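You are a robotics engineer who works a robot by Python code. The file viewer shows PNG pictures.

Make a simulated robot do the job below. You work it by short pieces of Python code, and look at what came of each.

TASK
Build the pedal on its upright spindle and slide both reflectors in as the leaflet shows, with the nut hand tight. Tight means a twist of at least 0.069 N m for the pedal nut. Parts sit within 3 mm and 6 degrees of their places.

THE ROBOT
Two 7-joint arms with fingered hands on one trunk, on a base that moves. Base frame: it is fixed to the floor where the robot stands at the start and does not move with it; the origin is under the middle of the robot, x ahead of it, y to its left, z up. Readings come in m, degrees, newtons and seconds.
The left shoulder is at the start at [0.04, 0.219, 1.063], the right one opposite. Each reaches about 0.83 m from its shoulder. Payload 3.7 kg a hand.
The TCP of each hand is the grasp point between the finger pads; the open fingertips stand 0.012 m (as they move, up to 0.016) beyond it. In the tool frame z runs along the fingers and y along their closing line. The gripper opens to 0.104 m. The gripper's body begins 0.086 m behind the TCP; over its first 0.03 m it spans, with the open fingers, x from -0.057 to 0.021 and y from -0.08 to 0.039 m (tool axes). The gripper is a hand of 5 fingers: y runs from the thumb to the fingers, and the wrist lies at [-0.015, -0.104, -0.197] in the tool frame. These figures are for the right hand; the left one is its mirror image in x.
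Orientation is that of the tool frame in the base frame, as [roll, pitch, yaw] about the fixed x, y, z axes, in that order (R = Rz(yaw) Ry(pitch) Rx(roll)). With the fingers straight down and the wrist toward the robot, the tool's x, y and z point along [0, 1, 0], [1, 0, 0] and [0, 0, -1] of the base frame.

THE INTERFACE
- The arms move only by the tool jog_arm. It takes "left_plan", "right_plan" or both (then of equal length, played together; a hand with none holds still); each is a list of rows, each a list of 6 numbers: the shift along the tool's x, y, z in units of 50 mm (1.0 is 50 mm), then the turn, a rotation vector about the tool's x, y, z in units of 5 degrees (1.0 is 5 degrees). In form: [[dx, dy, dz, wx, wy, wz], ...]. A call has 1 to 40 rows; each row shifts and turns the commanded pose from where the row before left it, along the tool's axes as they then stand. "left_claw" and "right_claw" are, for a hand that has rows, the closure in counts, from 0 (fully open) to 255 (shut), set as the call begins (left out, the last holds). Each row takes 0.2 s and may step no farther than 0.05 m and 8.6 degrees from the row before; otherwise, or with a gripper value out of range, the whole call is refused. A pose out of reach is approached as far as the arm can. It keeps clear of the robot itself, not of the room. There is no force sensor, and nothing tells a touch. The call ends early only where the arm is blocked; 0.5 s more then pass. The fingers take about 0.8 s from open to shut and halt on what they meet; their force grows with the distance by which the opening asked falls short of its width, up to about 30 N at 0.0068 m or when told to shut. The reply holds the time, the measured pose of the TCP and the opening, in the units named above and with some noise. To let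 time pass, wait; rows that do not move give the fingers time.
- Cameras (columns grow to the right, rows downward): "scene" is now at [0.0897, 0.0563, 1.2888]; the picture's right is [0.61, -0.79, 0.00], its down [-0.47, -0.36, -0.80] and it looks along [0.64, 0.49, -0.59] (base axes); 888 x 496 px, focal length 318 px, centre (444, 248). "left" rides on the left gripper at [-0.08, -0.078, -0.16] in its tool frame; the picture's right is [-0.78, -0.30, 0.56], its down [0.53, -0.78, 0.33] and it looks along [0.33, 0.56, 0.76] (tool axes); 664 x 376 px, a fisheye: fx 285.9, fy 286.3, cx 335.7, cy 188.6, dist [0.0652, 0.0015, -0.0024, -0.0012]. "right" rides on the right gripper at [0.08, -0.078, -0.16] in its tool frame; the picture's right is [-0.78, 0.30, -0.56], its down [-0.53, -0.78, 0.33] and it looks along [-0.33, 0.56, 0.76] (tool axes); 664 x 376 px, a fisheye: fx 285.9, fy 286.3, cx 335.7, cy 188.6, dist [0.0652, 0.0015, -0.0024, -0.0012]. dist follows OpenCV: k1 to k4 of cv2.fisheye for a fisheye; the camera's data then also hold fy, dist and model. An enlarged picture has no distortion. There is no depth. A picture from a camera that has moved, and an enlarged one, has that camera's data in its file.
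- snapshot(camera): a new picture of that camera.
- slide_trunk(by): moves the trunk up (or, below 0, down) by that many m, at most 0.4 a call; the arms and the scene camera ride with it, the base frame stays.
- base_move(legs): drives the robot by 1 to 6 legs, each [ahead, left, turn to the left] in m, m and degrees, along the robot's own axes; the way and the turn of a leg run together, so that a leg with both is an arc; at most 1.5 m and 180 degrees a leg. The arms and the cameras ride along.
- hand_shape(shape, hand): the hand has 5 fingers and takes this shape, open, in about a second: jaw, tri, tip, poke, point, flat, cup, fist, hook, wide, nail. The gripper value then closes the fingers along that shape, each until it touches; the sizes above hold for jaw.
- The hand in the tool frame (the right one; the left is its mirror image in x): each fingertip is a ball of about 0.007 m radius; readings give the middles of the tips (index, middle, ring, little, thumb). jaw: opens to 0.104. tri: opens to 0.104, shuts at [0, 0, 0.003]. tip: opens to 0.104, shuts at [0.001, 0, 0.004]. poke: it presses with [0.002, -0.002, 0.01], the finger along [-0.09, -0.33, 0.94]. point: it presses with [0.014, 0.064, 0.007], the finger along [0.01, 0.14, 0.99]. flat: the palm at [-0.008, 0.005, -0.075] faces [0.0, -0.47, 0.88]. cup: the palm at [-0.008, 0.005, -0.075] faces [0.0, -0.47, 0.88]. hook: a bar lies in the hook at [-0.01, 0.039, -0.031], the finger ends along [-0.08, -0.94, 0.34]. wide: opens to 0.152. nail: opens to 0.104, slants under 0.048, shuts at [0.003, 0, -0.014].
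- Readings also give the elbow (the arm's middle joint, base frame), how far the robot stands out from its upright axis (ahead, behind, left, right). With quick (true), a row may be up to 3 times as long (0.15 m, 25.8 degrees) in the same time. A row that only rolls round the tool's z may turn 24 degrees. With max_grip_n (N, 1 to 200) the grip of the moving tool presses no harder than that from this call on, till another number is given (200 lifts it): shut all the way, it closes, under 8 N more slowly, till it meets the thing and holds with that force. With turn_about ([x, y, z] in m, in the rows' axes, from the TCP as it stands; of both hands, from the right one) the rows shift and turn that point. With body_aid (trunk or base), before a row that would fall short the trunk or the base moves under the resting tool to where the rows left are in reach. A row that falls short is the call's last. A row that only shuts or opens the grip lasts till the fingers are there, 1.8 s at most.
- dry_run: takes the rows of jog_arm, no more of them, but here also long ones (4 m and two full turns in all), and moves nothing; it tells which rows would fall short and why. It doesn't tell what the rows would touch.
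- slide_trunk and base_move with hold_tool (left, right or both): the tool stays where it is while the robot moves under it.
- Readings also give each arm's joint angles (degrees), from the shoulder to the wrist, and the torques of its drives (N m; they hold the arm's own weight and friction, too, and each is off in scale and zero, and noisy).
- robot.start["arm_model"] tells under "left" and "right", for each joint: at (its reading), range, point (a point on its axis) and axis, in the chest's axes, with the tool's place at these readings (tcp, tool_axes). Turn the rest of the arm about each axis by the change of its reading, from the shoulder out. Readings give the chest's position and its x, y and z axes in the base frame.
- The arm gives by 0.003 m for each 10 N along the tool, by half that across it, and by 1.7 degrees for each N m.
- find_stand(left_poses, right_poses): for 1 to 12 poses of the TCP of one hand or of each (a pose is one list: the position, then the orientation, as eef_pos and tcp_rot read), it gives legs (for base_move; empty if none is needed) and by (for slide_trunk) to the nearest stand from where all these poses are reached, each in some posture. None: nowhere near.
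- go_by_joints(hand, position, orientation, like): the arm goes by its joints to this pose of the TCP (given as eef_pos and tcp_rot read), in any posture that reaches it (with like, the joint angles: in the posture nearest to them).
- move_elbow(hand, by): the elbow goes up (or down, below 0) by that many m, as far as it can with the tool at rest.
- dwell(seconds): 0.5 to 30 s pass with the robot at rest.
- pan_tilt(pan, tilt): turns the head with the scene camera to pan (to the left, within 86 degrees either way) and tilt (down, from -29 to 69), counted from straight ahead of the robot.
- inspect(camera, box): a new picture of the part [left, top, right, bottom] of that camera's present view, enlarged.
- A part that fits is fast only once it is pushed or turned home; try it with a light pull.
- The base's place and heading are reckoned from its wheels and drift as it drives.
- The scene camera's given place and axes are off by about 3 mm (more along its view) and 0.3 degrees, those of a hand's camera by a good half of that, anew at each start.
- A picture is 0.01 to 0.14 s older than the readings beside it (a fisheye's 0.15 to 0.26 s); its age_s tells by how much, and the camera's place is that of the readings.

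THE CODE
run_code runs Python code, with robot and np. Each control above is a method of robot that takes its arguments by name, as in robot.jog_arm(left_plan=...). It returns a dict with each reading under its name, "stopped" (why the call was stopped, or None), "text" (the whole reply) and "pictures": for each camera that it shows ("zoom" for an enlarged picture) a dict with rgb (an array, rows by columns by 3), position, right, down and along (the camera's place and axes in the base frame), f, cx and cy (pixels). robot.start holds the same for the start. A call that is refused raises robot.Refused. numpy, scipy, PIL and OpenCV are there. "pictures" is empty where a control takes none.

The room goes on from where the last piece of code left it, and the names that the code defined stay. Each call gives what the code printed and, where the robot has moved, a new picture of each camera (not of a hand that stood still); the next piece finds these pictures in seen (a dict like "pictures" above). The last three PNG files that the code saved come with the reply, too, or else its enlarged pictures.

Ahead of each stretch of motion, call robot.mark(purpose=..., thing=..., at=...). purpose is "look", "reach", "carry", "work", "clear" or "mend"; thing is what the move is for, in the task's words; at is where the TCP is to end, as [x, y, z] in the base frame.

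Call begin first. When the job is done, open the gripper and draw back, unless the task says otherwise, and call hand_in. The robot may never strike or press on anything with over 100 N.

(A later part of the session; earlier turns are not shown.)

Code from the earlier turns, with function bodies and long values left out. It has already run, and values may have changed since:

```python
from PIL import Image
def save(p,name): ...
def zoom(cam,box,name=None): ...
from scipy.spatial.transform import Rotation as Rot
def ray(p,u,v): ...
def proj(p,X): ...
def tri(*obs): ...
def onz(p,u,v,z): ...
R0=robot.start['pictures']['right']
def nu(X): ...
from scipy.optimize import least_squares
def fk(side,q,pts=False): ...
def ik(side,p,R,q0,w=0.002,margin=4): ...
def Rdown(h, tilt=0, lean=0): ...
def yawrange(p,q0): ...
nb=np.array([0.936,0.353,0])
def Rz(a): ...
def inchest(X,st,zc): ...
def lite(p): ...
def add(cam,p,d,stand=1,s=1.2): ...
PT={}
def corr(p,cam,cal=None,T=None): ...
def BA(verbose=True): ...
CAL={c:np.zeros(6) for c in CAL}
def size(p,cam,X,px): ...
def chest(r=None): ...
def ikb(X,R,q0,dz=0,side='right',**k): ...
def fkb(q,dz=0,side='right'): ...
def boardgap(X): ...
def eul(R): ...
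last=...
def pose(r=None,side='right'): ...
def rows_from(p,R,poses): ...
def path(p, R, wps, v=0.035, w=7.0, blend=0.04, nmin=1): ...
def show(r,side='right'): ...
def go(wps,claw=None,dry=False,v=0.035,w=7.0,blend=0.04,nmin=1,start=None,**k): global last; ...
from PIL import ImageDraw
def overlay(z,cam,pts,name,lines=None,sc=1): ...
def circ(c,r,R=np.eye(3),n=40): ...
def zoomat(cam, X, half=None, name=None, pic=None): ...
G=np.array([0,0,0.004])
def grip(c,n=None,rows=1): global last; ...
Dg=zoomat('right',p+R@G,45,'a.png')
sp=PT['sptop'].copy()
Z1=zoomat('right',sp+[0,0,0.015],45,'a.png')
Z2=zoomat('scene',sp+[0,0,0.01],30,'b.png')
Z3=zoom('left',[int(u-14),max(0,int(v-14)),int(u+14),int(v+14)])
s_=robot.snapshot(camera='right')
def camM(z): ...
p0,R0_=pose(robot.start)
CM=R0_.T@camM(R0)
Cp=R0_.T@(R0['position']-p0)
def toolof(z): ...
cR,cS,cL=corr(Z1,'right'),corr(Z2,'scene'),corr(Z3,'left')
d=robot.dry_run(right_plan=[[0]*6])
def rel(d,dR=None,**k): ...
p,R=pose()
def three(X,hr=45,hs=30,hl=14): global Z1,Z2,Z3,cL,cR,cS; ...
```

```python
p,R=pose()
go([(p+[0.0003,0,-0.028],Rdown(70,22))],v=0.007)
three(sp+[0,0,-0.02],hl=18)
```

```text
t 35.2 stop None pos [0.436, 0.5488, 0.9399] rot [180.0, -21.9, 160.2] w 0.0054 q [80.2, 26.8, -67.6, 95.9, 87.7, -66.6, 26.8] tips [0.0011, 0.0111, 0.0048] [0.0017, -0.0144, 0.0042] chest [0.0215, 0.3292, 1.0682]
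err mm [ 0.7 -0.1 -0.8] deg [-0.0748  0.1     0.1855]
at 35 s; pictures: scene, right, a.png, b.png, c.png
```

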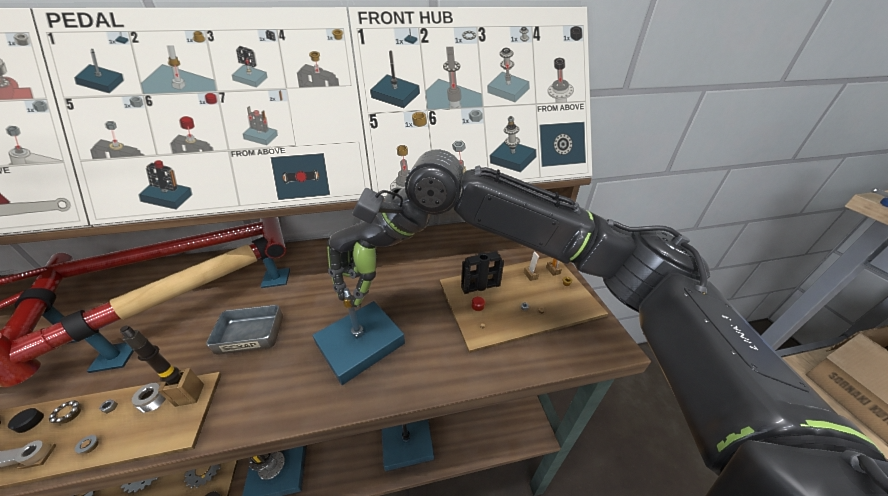

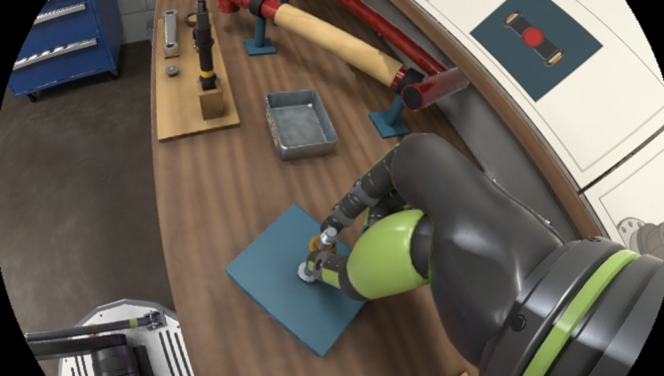

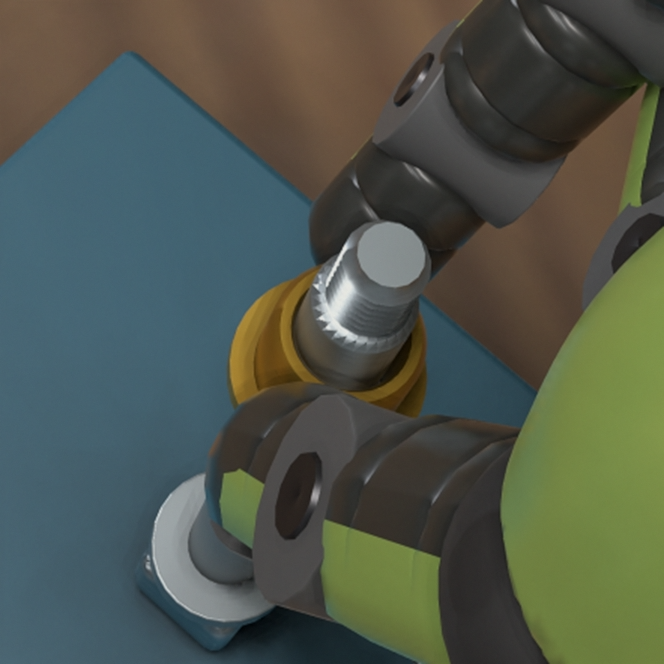

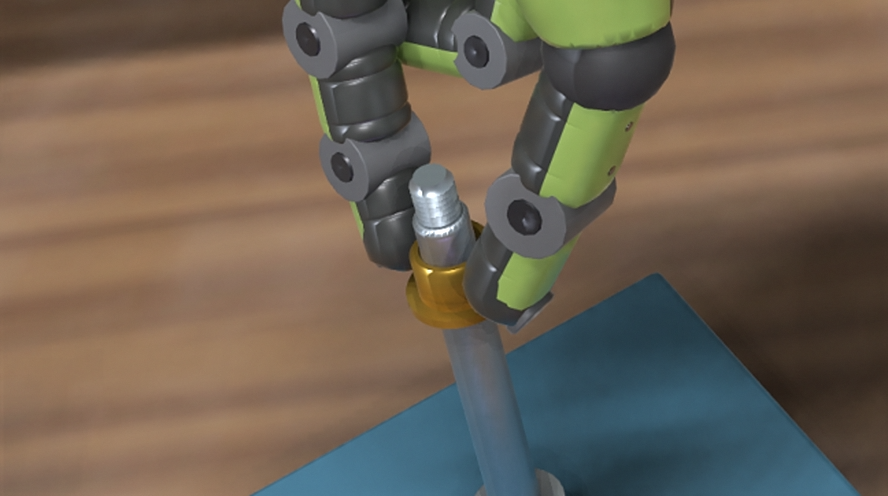

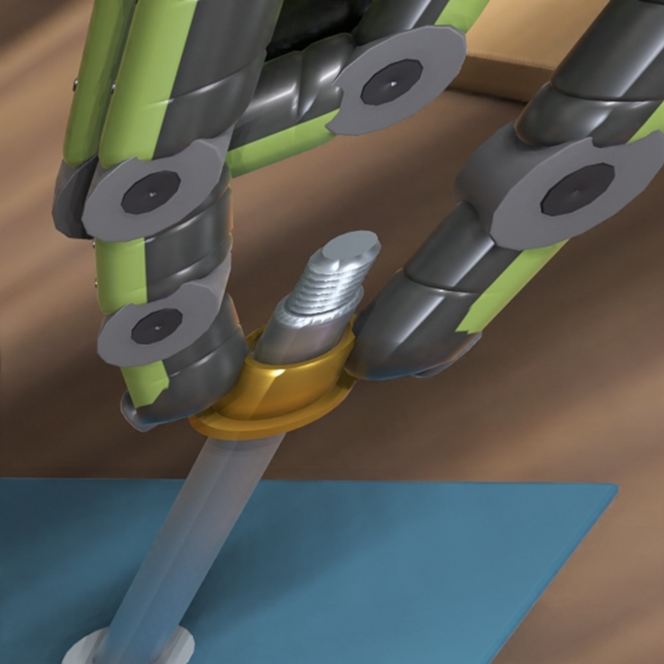

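```python
add('right',Z1,{'sptop':(390,255)});add('scene',Z2,{'sptop':(431,178),'blkBR':(657,274)});add('left',Z3,{'sptop':(351,245),'blkFR':(618,485)})
p,R=pose()
go([(p+[0.0,0,-0.03],Rdown(70,26)),(p+[0.0,0,-0.062],Rdown(70,27))],v=0.012)
three(PT['spcollar']+[0,0,0.01],hr=60,hl=18)
```

```text
t 37.1 stop None pos [0.434, 0.5483, 0.8791] rot [-179.7, -27.0, 159.5] w 0.0051 q [71.6, 27.9, -68.2, 94.6, 87.0, -60.8, 22.9] tips [0.0011, 0.0111, 0.0048] [0.0017, -0.0144, 0.0042] chest [0.0218, 0.3292, 1.0682]
err mm [-2.  -0.5  1.2] deg [-0.073  -0.0012 -0.4455]
at 37 s; pictures: scene, right, a.png, b.png, c.png
```

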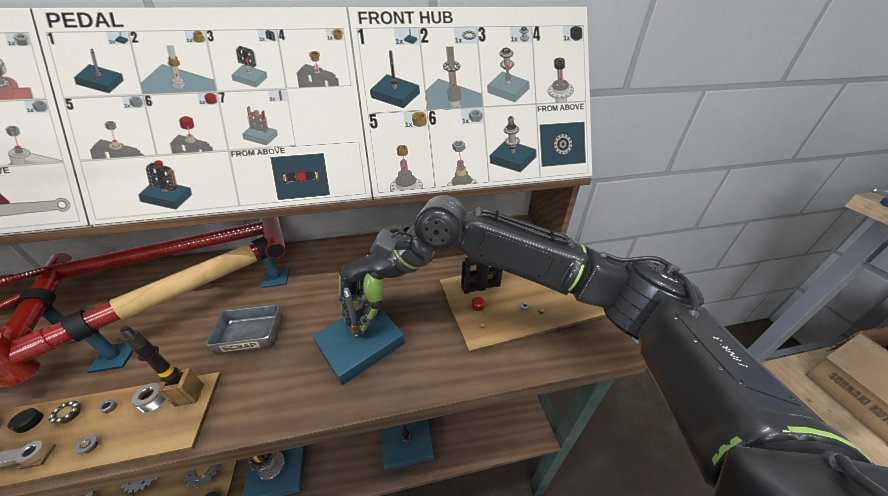

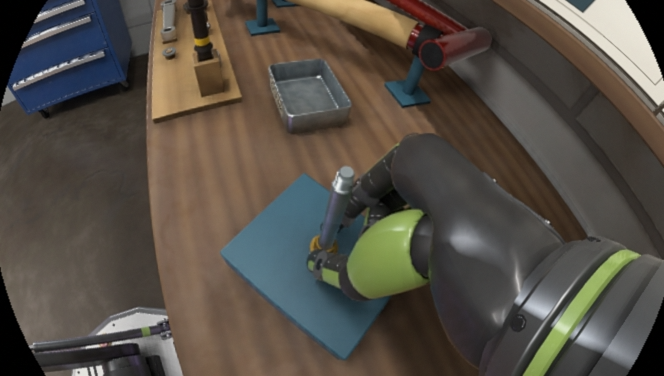

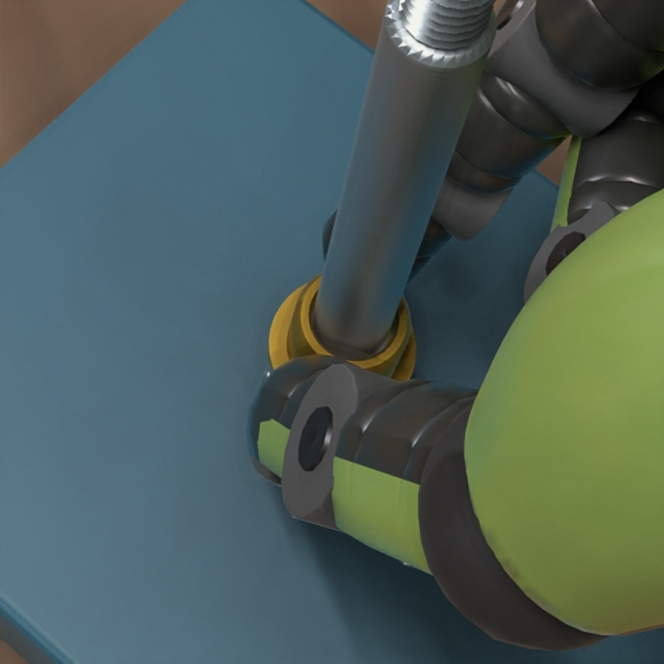

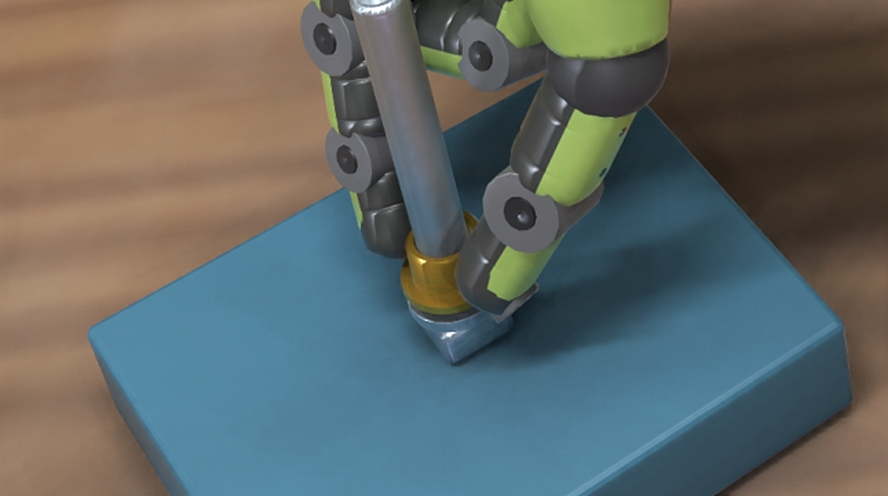

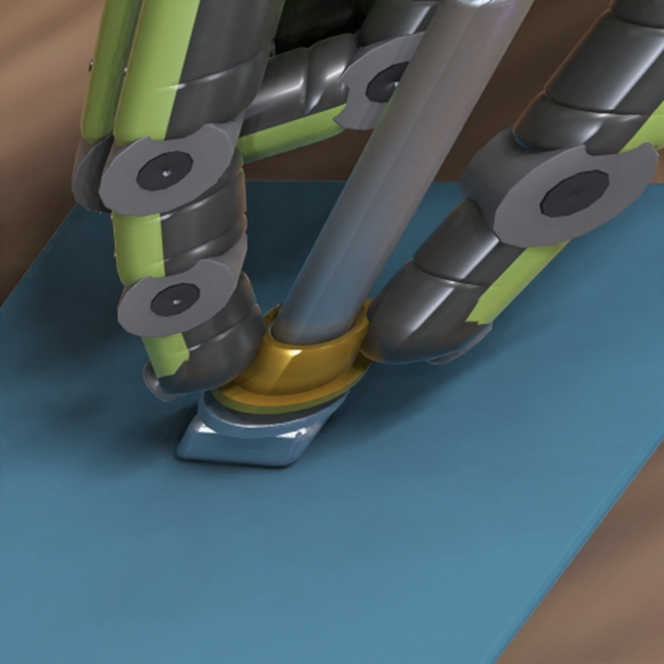

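```python
T1=zoomat('right',PT['sptop']-[0,0,0.005],22,'c.png')
p,R=pose()
robot.mark(purpose='clear',thing='lower bushing',at=(p+[0.04,-0.014,0.05]).round(4).tolist())
grip(140,rows=2)
RB=Rdown(26,10)
gB=np.r_[PT['bodytop'][:2],PT['bodytop'][2]-0.010]
hov=gB-RB@G+[0,0,0.032]
robot.mark(purpose='reach',thing='pedal body',at=(gB-RB@G).round(4).tolist())
go([(p+[0.035,-0.013,0.035],R),(np.array([0.53,0.44,0.965]),Rdown(45,17)),(hov+[-0.006,0.006,0.02],RB),(hov,RB)],v=0.03)
D1=zoomat('right',PT['bodytop']-[0,0,0.01],95)
overlay(D1,'right',{},'a.png',lines=[circ(PT['bodytop'],0.012),circ(PT['bodytop'],0.0073)])
Z2=zoomat('scene',PT['spcollar']+[0,0,0.01],30,'b.png')
```

```text
t 38.6 stop None pos [0.4343, 0.5484, 0.8791] rot [-179.8, -27.0, 159.5] w 0.0462 q [71.7, 27.8, -68.3, 94.5, 87.0, -60.8, 22.8] tips [0.0001, 0.0316, 0.0045] [-0.0002, -0.0318, 0.0029] chest [0.0217, 0.329, 1.0682]
t 41.5 stop None pos [0.6013, 0.352, 0.9354] rot [179.8, -10.0, 116.2] w 0.0462 q [79.8, 53.2, -65.7, 104.7, 66.8, -74.9, 50.2] tips [0.0001, 0.0316, 0.0045] [-0.0002, -0.0318, 0.0029] chest [0.0218, 0.3276, 1.0682]
err mm [ 1.7947 -0.5975  0.1827] deg [ 0.1653 -0.0003  0.197 ]
at 41 s; pictures: scene, right, c.png, a.png, b.png
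```

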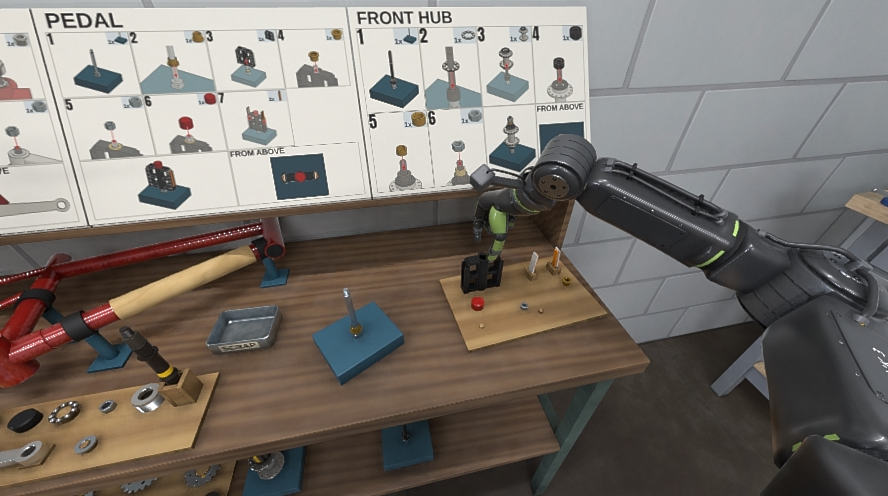

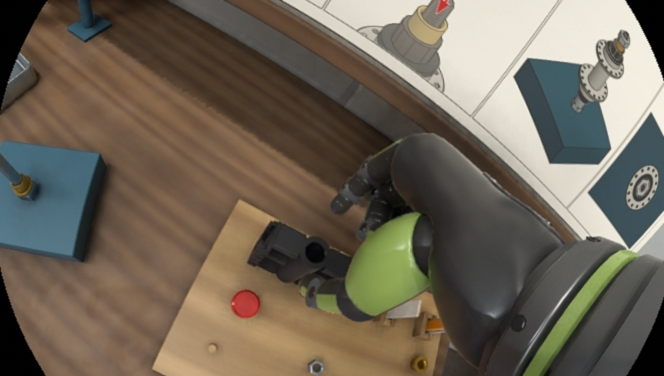

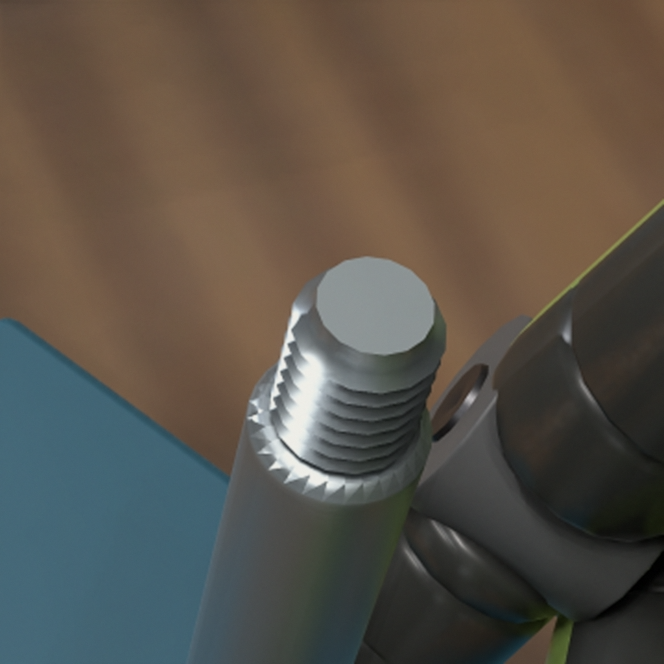

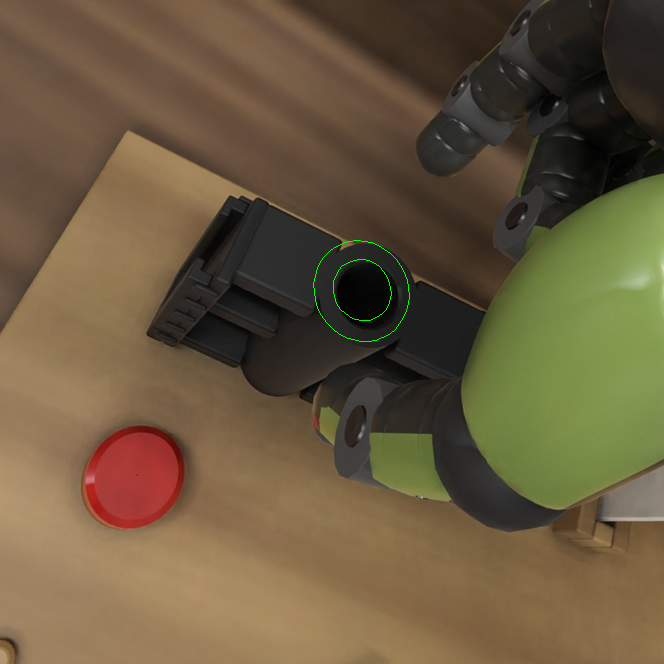

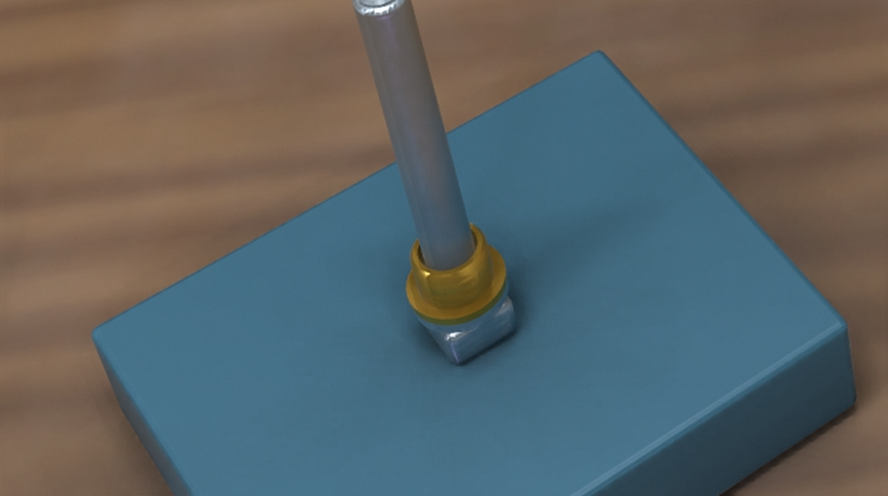

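```python
add('right',T1,{'sptop':(375,305)},s=3);add('right',D1,{'bodytop':(366,293),'captop':(136,475),'matBL':(128,131)});add('scene',Z2,{'blkBR':(600,52),'blkBL':(94,334),'blkFR':(845,325)},s=2)
Cp=np.array([0.0798,-0.078,-0.160])
CM=Rot.from_matrix(np.array([CM,np.array([[-0.7775,0.2955,-0.5551],[-0.534,-0.7765,0.3345],[-0.3322,0.5565,0.7616]]).T,pose()[1].T@camM(D1)])).mean().as_matrix()
def seenat(z,u,v,zw):
    # point on plane zw as the right camera sees it, shifted into the frame of the TCP reading
    X=onz(corr(z,'right'),u,v,zw);pt,Rt=toolof(z);t=Rt.T@(X-pt);p,R=pose();return p+R@t,t
X,t=seenat(D1,366,293,PT['bodytop'][2]);print(X,t)
gB=X-[0,0,0.010]
G=np.array([0.0005,0,0.004])
go([(gB-RB@G,RB)],v=0.01)
D1=zoomat('right',X,70)
pt,Rt=toolof(D1)
overlay(D1,'right',{},'a.png',lines=[[pt+Rt@np.array(last['right_fingertips'][i]) for i in (0,4)]])
Z2=zoomat('scene',X,36,'b.png')
```

```text
[0.5983 0.3521 0.9101] [-0.003  -0.0027  0.0252]
t 42.9 stop None pos [0.5984, 0.3524, 0.9042] rot [179.7, -10.0, 116.4] w 0.0462 q [76.0, 54.1, -66.7, 106.0, 63.9, -71.5, 51.1] tips [0.0001, 0.0316, 0.0045] [-0.0002, -0.0318, 0.0029] chest [0.0217, 0.3277, 1.0682]
err mm [-0.3944  1.3429  0.2725] deg [ 0.2305 -0.001   0.3939]
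at 43 s; pictures: scene, right, a.png, b.png
```

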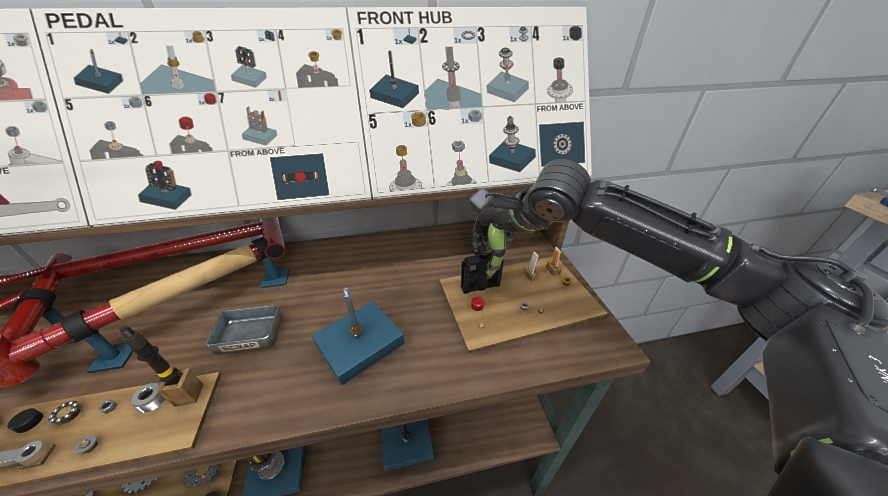

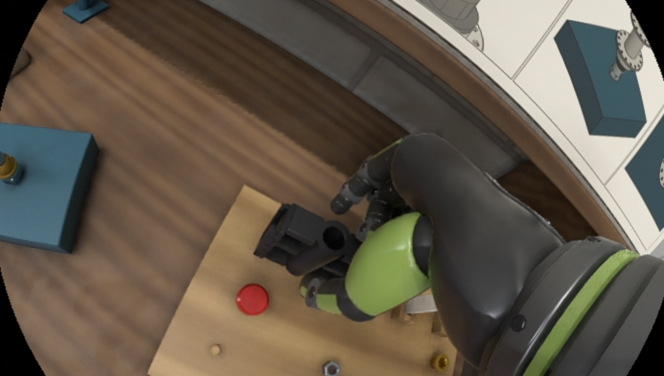

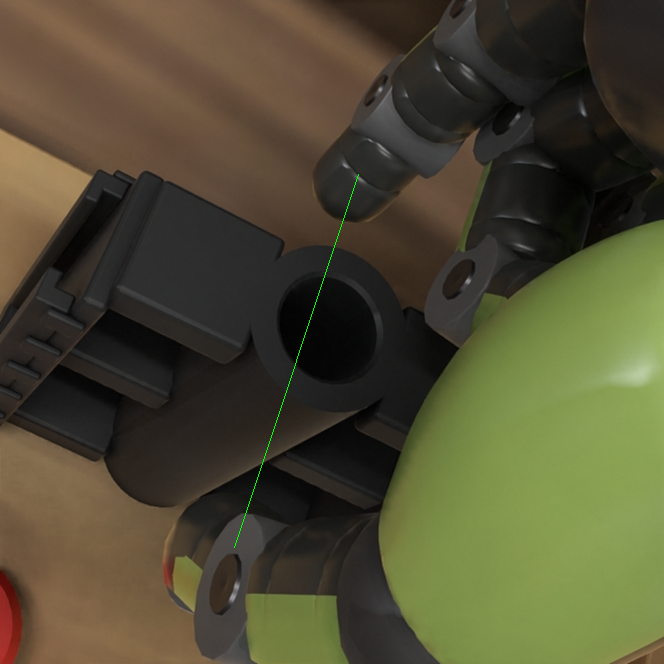

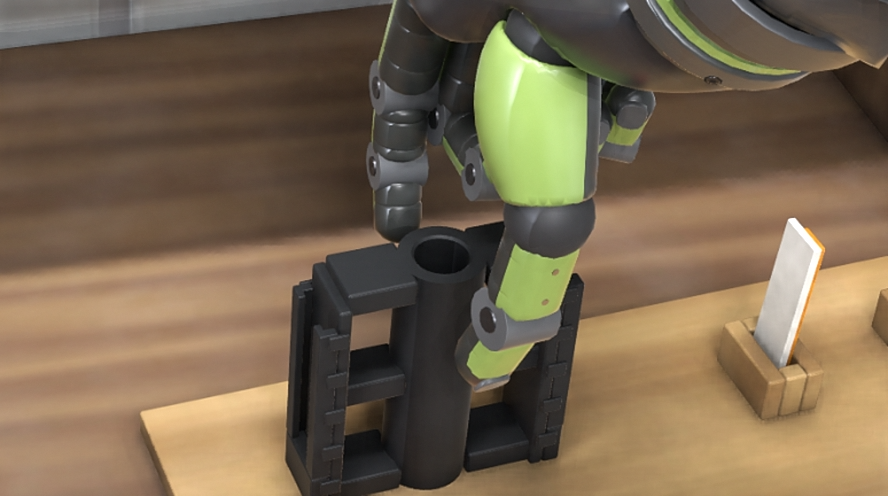

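```python
print(seenat(D1,331,328,PT['bodytop'][2]))
grip(255,15,rows=2)
Dg=zoomat('right',X,70,'a.png')
Z2=zoomat('scene',X-[0,0,0.03],40,'b.png')
```

```text
(array([0.5978, 0.3523, 0.9108]), array([ 0.0014, -0.0006, -0.0065]))
t 45.0 stop None pos [0.5983, 0.3524, 0.904] rot [179.8, -10.0, 116.4] w 0.0194 q [75.9, 54.1, -66.7, 106.0, 63.9, -71.5, 51.1] tips [0.0022, 0.0154, 0.0039] [0.0, -0.0178, 0.0032] chest [0.0217, 0.3277, 1.0682]
at 45 s; pictures: scene, right, a.png, b.png
```

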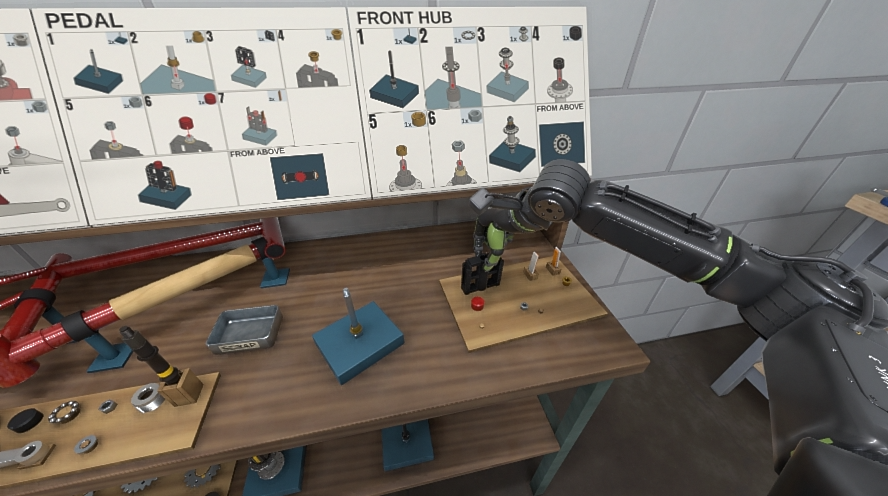

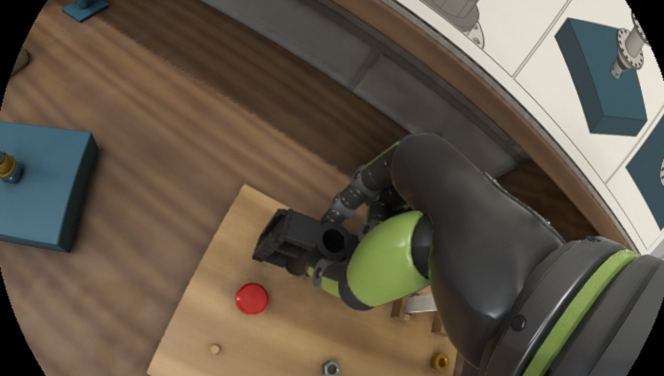

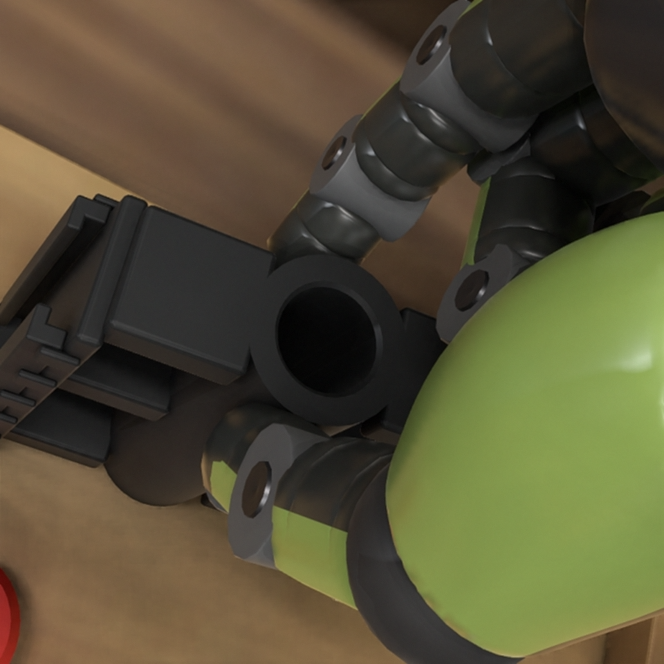

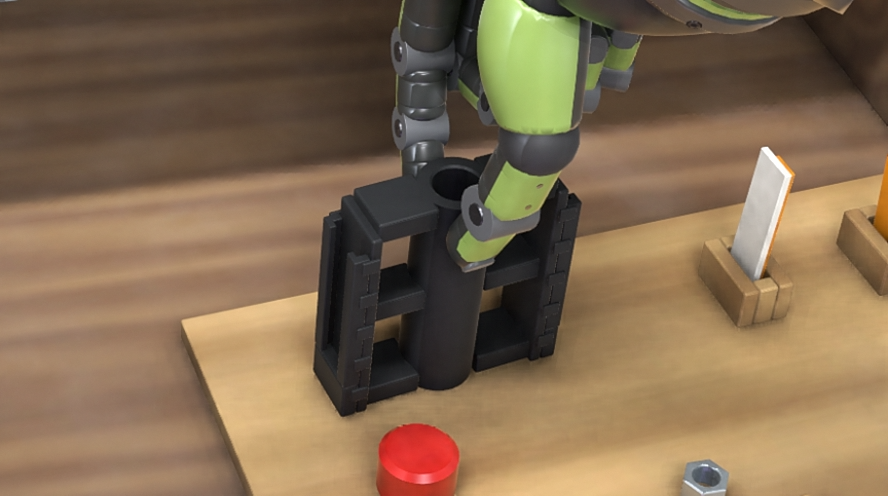

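```python
p,R=pose()
robot.mark(purpose='carry',thing='pedal body',at=(PT['spcollar']+[0,0,0.078]).round(4).tolist())
go([(p+[-0.002,-0.001,0.027],R)],v=0.009,max_grip_n=11)
Dg=zoomat('right',X+[0,0,0.027],70,'a.png')
Z2=zoomat('scene',X-[0,0,0.003],40,'b.png')
```

```text
t 46.4 stop None pos [0.5972, 0.3514, 0.9309] rot [179.7, -10.0, 116.4] w 0.0186 q [78.7, 53.7, -65.0, 105.8, 66.4, -74.9, 50.5] tips [0.0022, 0.0154, 0.0039] [0.0021, -0.019, 0.0035] chest [0.0217, 0.3276, 1.0682]
err mm [ 0.9  0.  -0.1] deg [ 0.1 -0.   0. ]
at 46 s; pictures: scene, right, a.png, b.png
```

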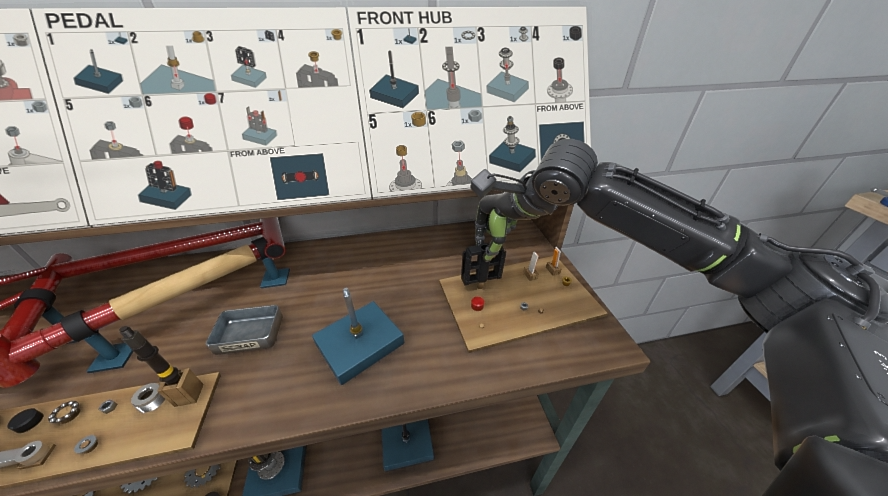

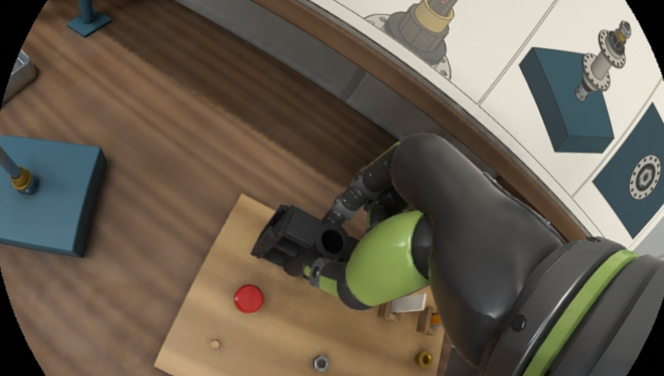

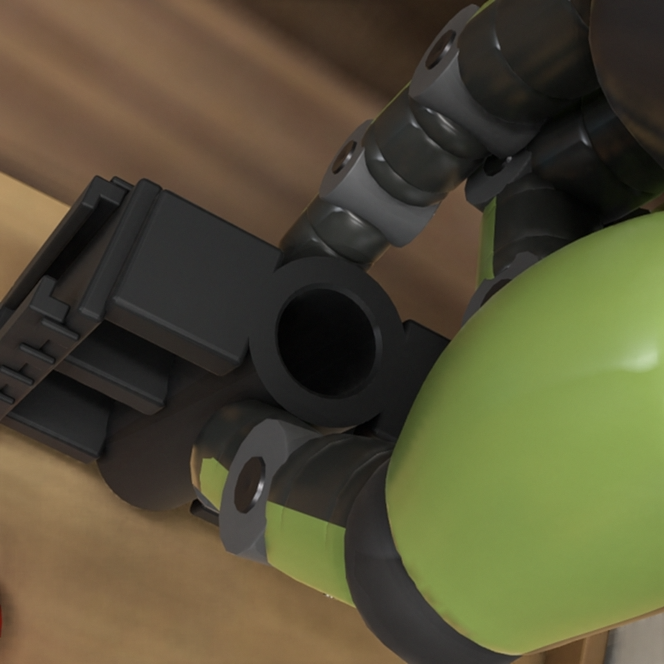

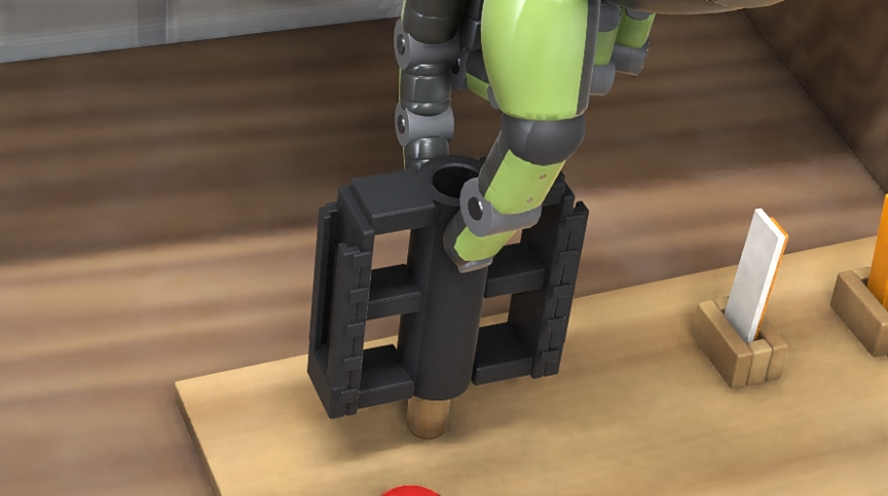

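```python
W1=zoom('right',[240,0,480,200],'a.png')
W2=zoom('scene',[330,160,610,260],'b.png')
```

```text
at 46 s; pictures: a.png, b.png
```

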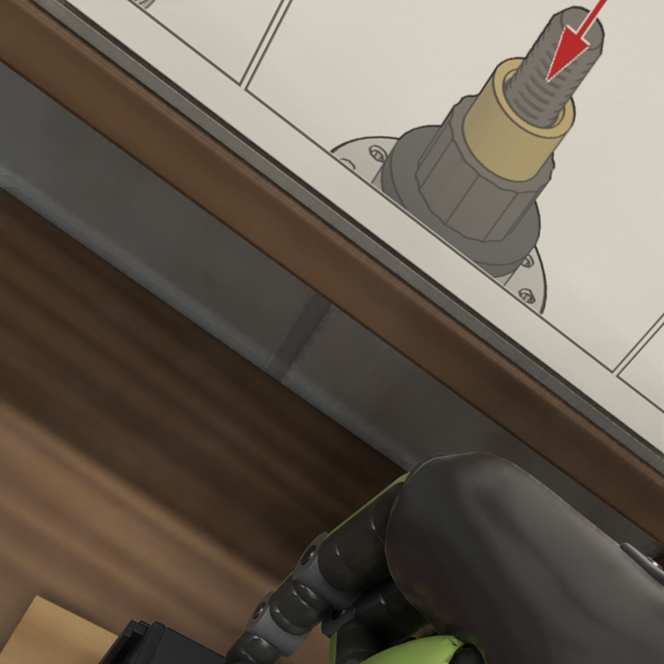

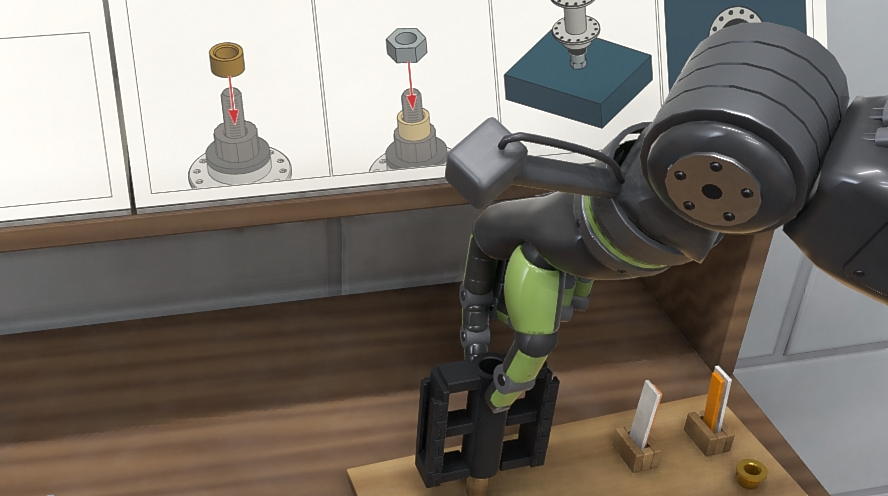

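```python
w1,w2=corr(W1,'right'),corr(W2,'scene')
X1,e=tri((w1,244,86),(w2,332,176));print(X1,e,X1@nb)
def lineX(pa,a1,a2,pb,b1,b2):
    o,d1=ray(pa,*a1);_,d2=ray(pa,*a2);n=np.cross(d1,d2);out=[]
    for b in (b1,b2):
        ob,db=ray(pb,*b);out.append(ob+db*((o-ob)@n)/(db@n))
    return out
for nm,a1,a2,b1,b2 in (('low',(0,60),(560,470),(0,251),(440,204)),('mid',(0,25),(560,442),(0,240),(440,196)),('sheet',(95,0),(664,451),(0,221),(440,184))):
    A_,B_=lineX(w1,a1,a2,w2,b1,b2);print(nm,A_,B_,A_@nb,B_@nb)
print(X@nb,PT['refl1top']@nb,PT['refl2top']@nb)
```

```text
[0.633  0.4512 1.0315] [0.7257 0.7257] 0.7517973268617263
low [0.5655 0.6261 1.0045] [0.6428 0.39   1.0129] 0.7503123728817416 0.7392943186452923
mid [0.577  0.6316 1.0042] [0.6765 0.3929 0.9999] 0.7630377840714638 0.7719142353450655
sheet [0.4649 0.5593 1.0862] [0.533  0.3818 1.0832] 0.6325808202416687 0.633660617859753
0.6842842699831405 0.6961313070532711 0.7019139040993236
at 46 s; pictures: none, as the robot has not moved
```

```python
p,R=pose()
go([(p+[-0.001,0,0.022],R)],v=0.009)
Z2=zoomat('scene',X-[0,0,0.015],42,'b.png')
```

```text
t 47.7 stop None pos [0.5962, 0.3509, 0.9516] rot [179.8, -10.0, 116.4] w 0.0186 q [81.0, 53.1, -63.8, 105.2, 68.3, -77.7, 50.0] tips [0.0022, 0.0154, 0.0039] [0.0021, -0.019, 0.0035] chest [0.0218, 0.3276, 1.0682]
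err mm [ 0.  -0.5 -1.3] deg [-0.1  0.  -0. ]
at 48 s; pictures: scene, right, b.png
```

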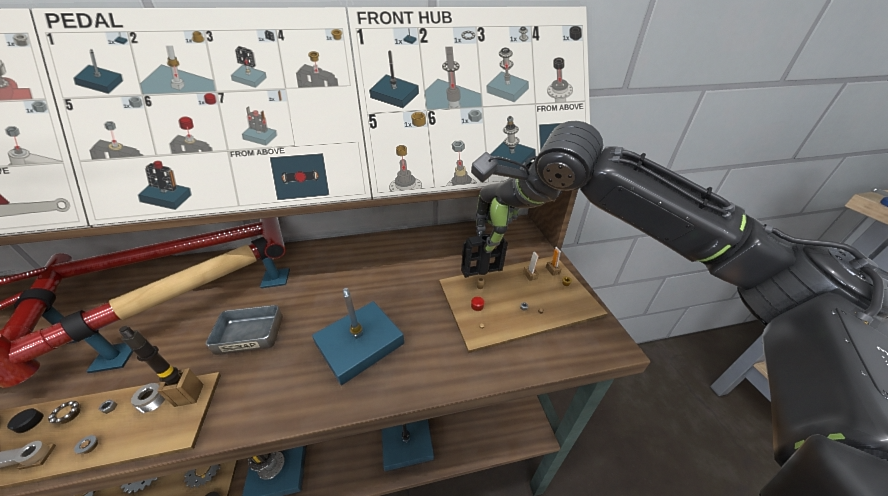

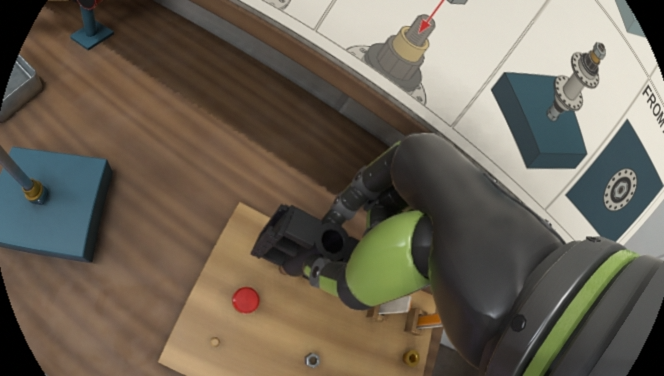

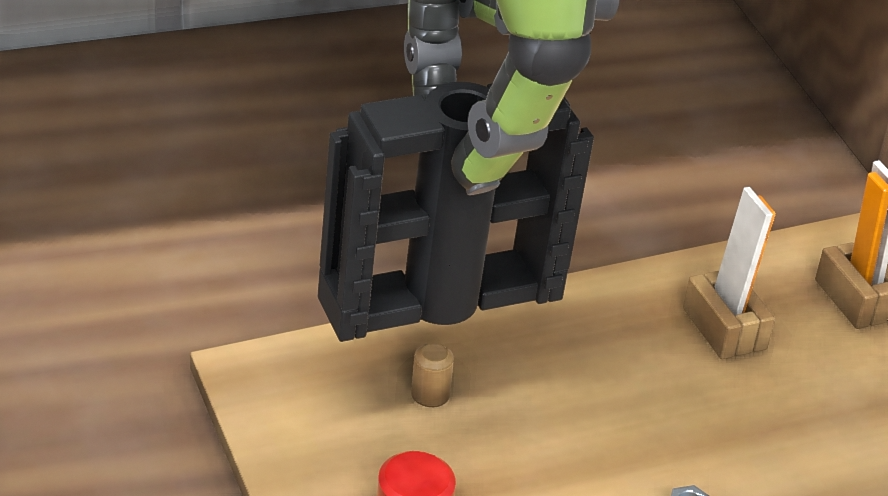

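```python
BA(False);sp=PT['sptop'].copy();print(sp,PT['spcollar'],CAL)
d=PT['blkBL']-PT['blkFL']+PT['blkBR']-PT['blkFR'];hB=np.degrees(np.arctan2(d[1],d[0]));print(hB)
p,R=pose();RS=Rdown(hB,10)
hub=np.array([0.002,-0.002,0.004])
tgt=sp+[0,0,0.072+0.010]-RS@hub+[0.002,-0.001,0]
go([(p+[-0.045,0.01,0.04],Rdown(30,10)),(tgt+[0.03,-0.06,0.012],Rdown(hB-4,10)),(tgt,RS)],v=0.028)
Z1=zoomat('right',sp+[0,0,0.05],85,'a.png')
Z2=zoomat('scene',sp+[0,0,0.04],45,'b.png')
Z3=zoomat('left',sp+[0,0,0.015],20,'c.png')
```

```text
[0.4319 0.5489 0.957 ] [0.4318 0.549  0.8621] {'scene': array([ 0.0006, -0.0031, -0.0023, -0.0004, -0.0003,  0.0023]), 'right': array([-0.0008,  0.0004,  0.0035, -0.0009, -0.0003,  0.0012]), 'left': array([ 0.0009,  0.0026,  0.0003,  0.0008, -0.    ,  0.001 ])}
49.70932433423476
t 50.6 stop None pos [0.439, 0.5503, 1.0446] rot [-179.8, -10.1, 139.3] w 0.0184 q [96.5, 19.5, -64.6, 97.5, 76.1, -86.7, 54.2] tips [0.0001, 0.0153, 0.0042] [0.0013, -0.0192, 0.0024] chest [0.0228, 0.3297, 1.0601]
err mm [1.8052 2.5776 1.9925] deg [-0.1286 -0.1007 -0.4029]
at 51 s; pictures: scene, right, a.png, b.png, c.png
```

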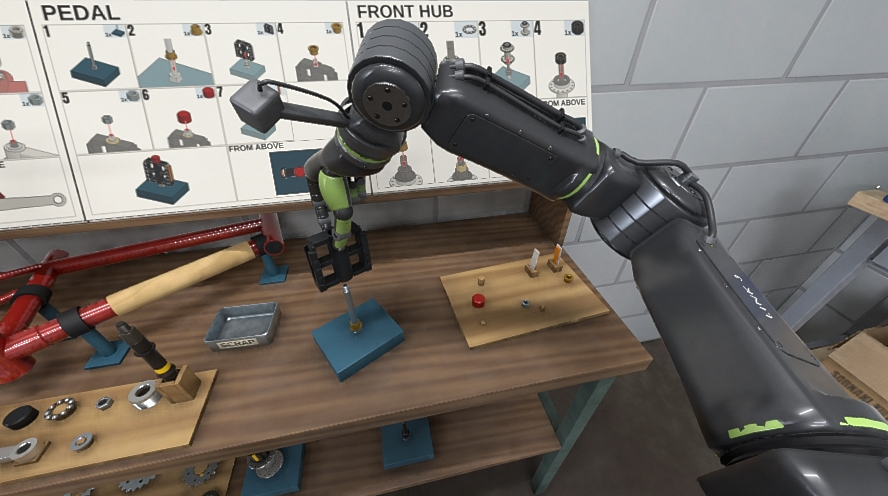

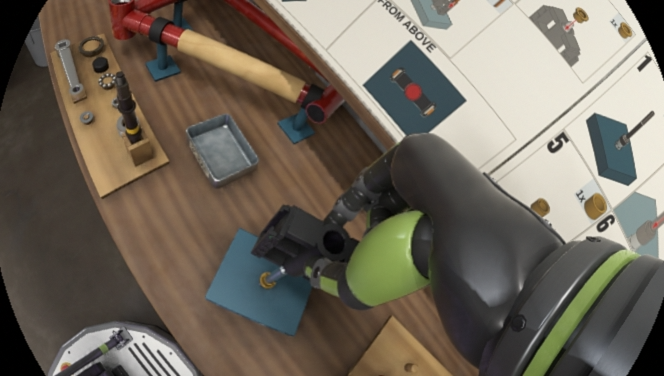

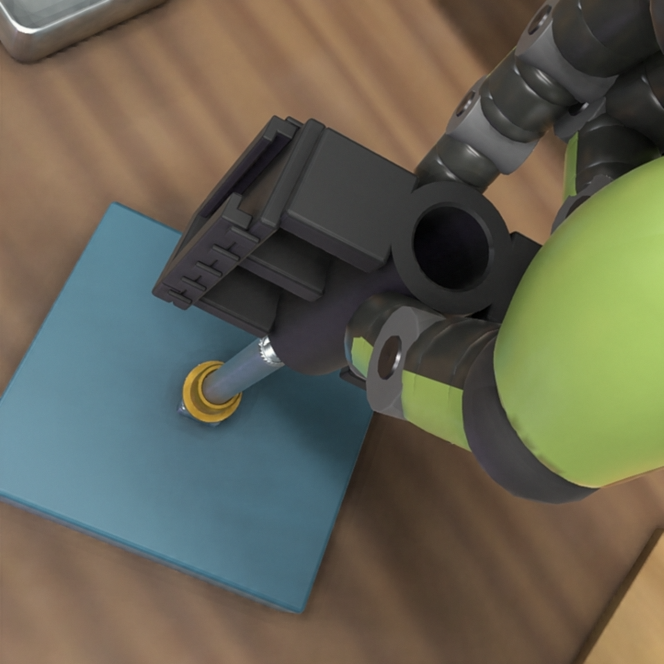

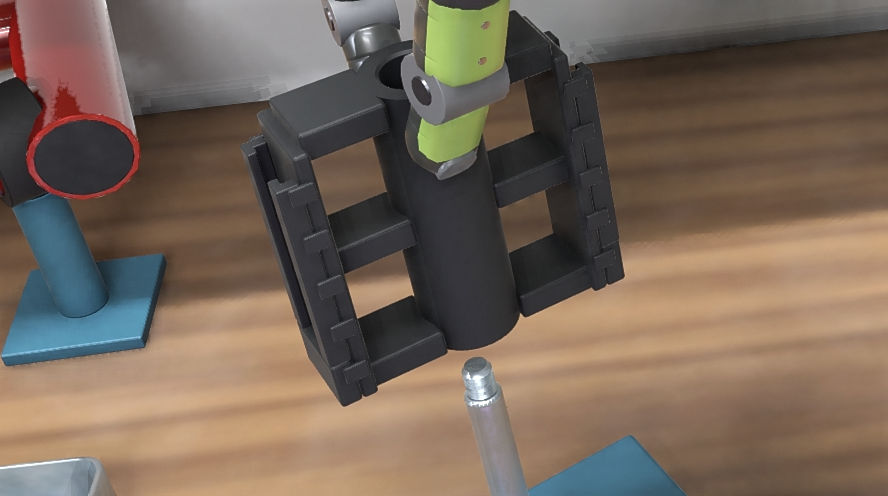

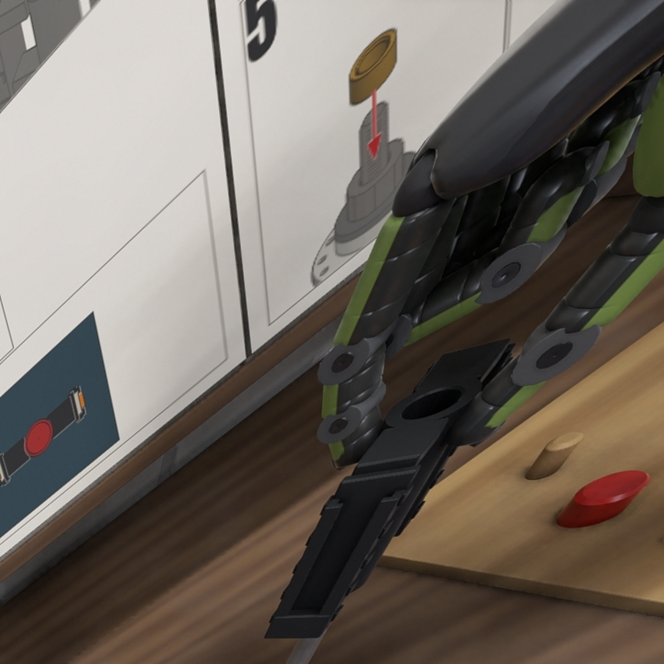

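```python
def align(q,X,uv):
    o,d=ray(q,*uv);off=(np.array(X)-o)-d*((np.array(X)-o)@d);q=dict(q);q['position']=o+off;return q
def dcurve(q,pts3,uvs):
    c=proj(q,np.array(pts3));out=[]
    a=c[:-1];b=c[1:];ab=b-a
    for uv in uvs:
        t=np.clip(((np.array(uv)-a)*ab).sum(1)/(ab*ab).sum(1),0,1);dd=np.array(uv)-(a+ab*t[:,None]);n=np.linalg.norm(dd,axis=1);i=n.argmin()
        out.append(n[i]*np.sign(ab[i,0]*dd[i,1]-ab[i,1]*dd[i,0]))
    return np.array(out)
def crop(z,box,name,sc=4,gam=0.6):
    im=(255*(z['rgb']/255.)**gam).astype(np.uint8);im=Image.fromarray(im).crop(box).resize(((box[2]-box[0])*sc,(box[3]-box[1])*sc),Image.BICUBIC)
    d=ImageDraw.Draw(im)
    for x in range((box[0]//20+1)*20,box[2],20): d.line([((x-box[0]+.5)*sc,0),((x-box[0]+.5)*sc,8)],fill=(255,255,0));d.text(((x-box[0])*sc-8,10),str(x),fill=(255,255,0))
    for y in range((box[1]//20+1)*20,box[3],20): d.line([(0,(y-box[1]+.5)*sc),(8,(y-box[1]+.5)*sc)],fill=(255,255,0));d.text((10,(y-box[1])*sc-4),str(y),fill=(255,255,0))
    im.save(name)
shoulder=sp-[0,0,0.0105]
cS=align(corr(Z2,'scene'),sp,(476,365));cR=corr(Z1,'right');cL=corr(Z3,'left')
print(proj(cR,PT['spcollar']+[0,0,0.002]),proj(cR,shoulder),proj(corr(Z2,'scene'),sp))
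cR=align(cR,PT['spcollar']+[0,0,0.002],(211,392))
Hb=0.081
def fbody(x):
    Rb=Rot.from_rotvec([x[3],x[4],0]).as_matrix();b=x[:3];t=b+Rb@[0,0,Hb]
    return np.r_[proj(cR,t)-[451,247],(proj(cL,t)-[431,404])*0.5,dcurve(cR,circ(b,0.012,Rb),[(271,338),(280,360),(300,372),(325,374)]),dcurve(cS,circ(b,0.012,Rb),[(448,349),(470,350),(495,342),(514,326),(519,312)]),dcurve(cS,circ(t,0.012,Rb),[(363,78),(375,57),(400,42)])*0.5]
s=least_squares(fbody,np.r_[sp+[0,0,0.01],0,0],x_scale=0.001);print(s.x[:3],(s.x[:3]-sp)*1000,np.degrees(s.x[3:]),s.fun.round(1))
def ovq(q,z,lines,name,gam=0.7):
    im=Image.fromarray((255*(z['rgb']/255.)**gam).astype(np.uint8));d=ImageDraw.Draw(im)
    for L in lines: d.line([tuple(x) for x in proj(q,np.array(L))],fill=(0,255,0))
    im.save(name)
Rb=Rot.from_rotvec([*s.x[3:],0]).as_matrix();b=s.x[:3];t=b+Rb@[0,0,Hb]
LL=[circ(b,0.012,Rb),circ(t,0.012,Rb),circ(sp,0.003),circ(shoulder,0.005),[sp,PT['spcollar']]]
ovq(cR,Z1,LL,'a.png');ovq(cS,Z2,LL,'b.png');ovq(cL,Z3,LL,'c.png')
```

```text
[213.0325 394.5287] [277.8996 350.8578] [475.0395 365.2067]
[0.4362 0.5492 0.9696] [ 4.3658  0.2743 12.6132] [1.3962 0.3876] [ 0.1 -1.1  2.8 -0.9 -0.9  1.7  0.2  0.6 -0.2 -0.5 -1.1 -1.  -0.1 -0.2 -0.9  0.5]
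at 51 s; pictures: a.png, b.png, c.png
```

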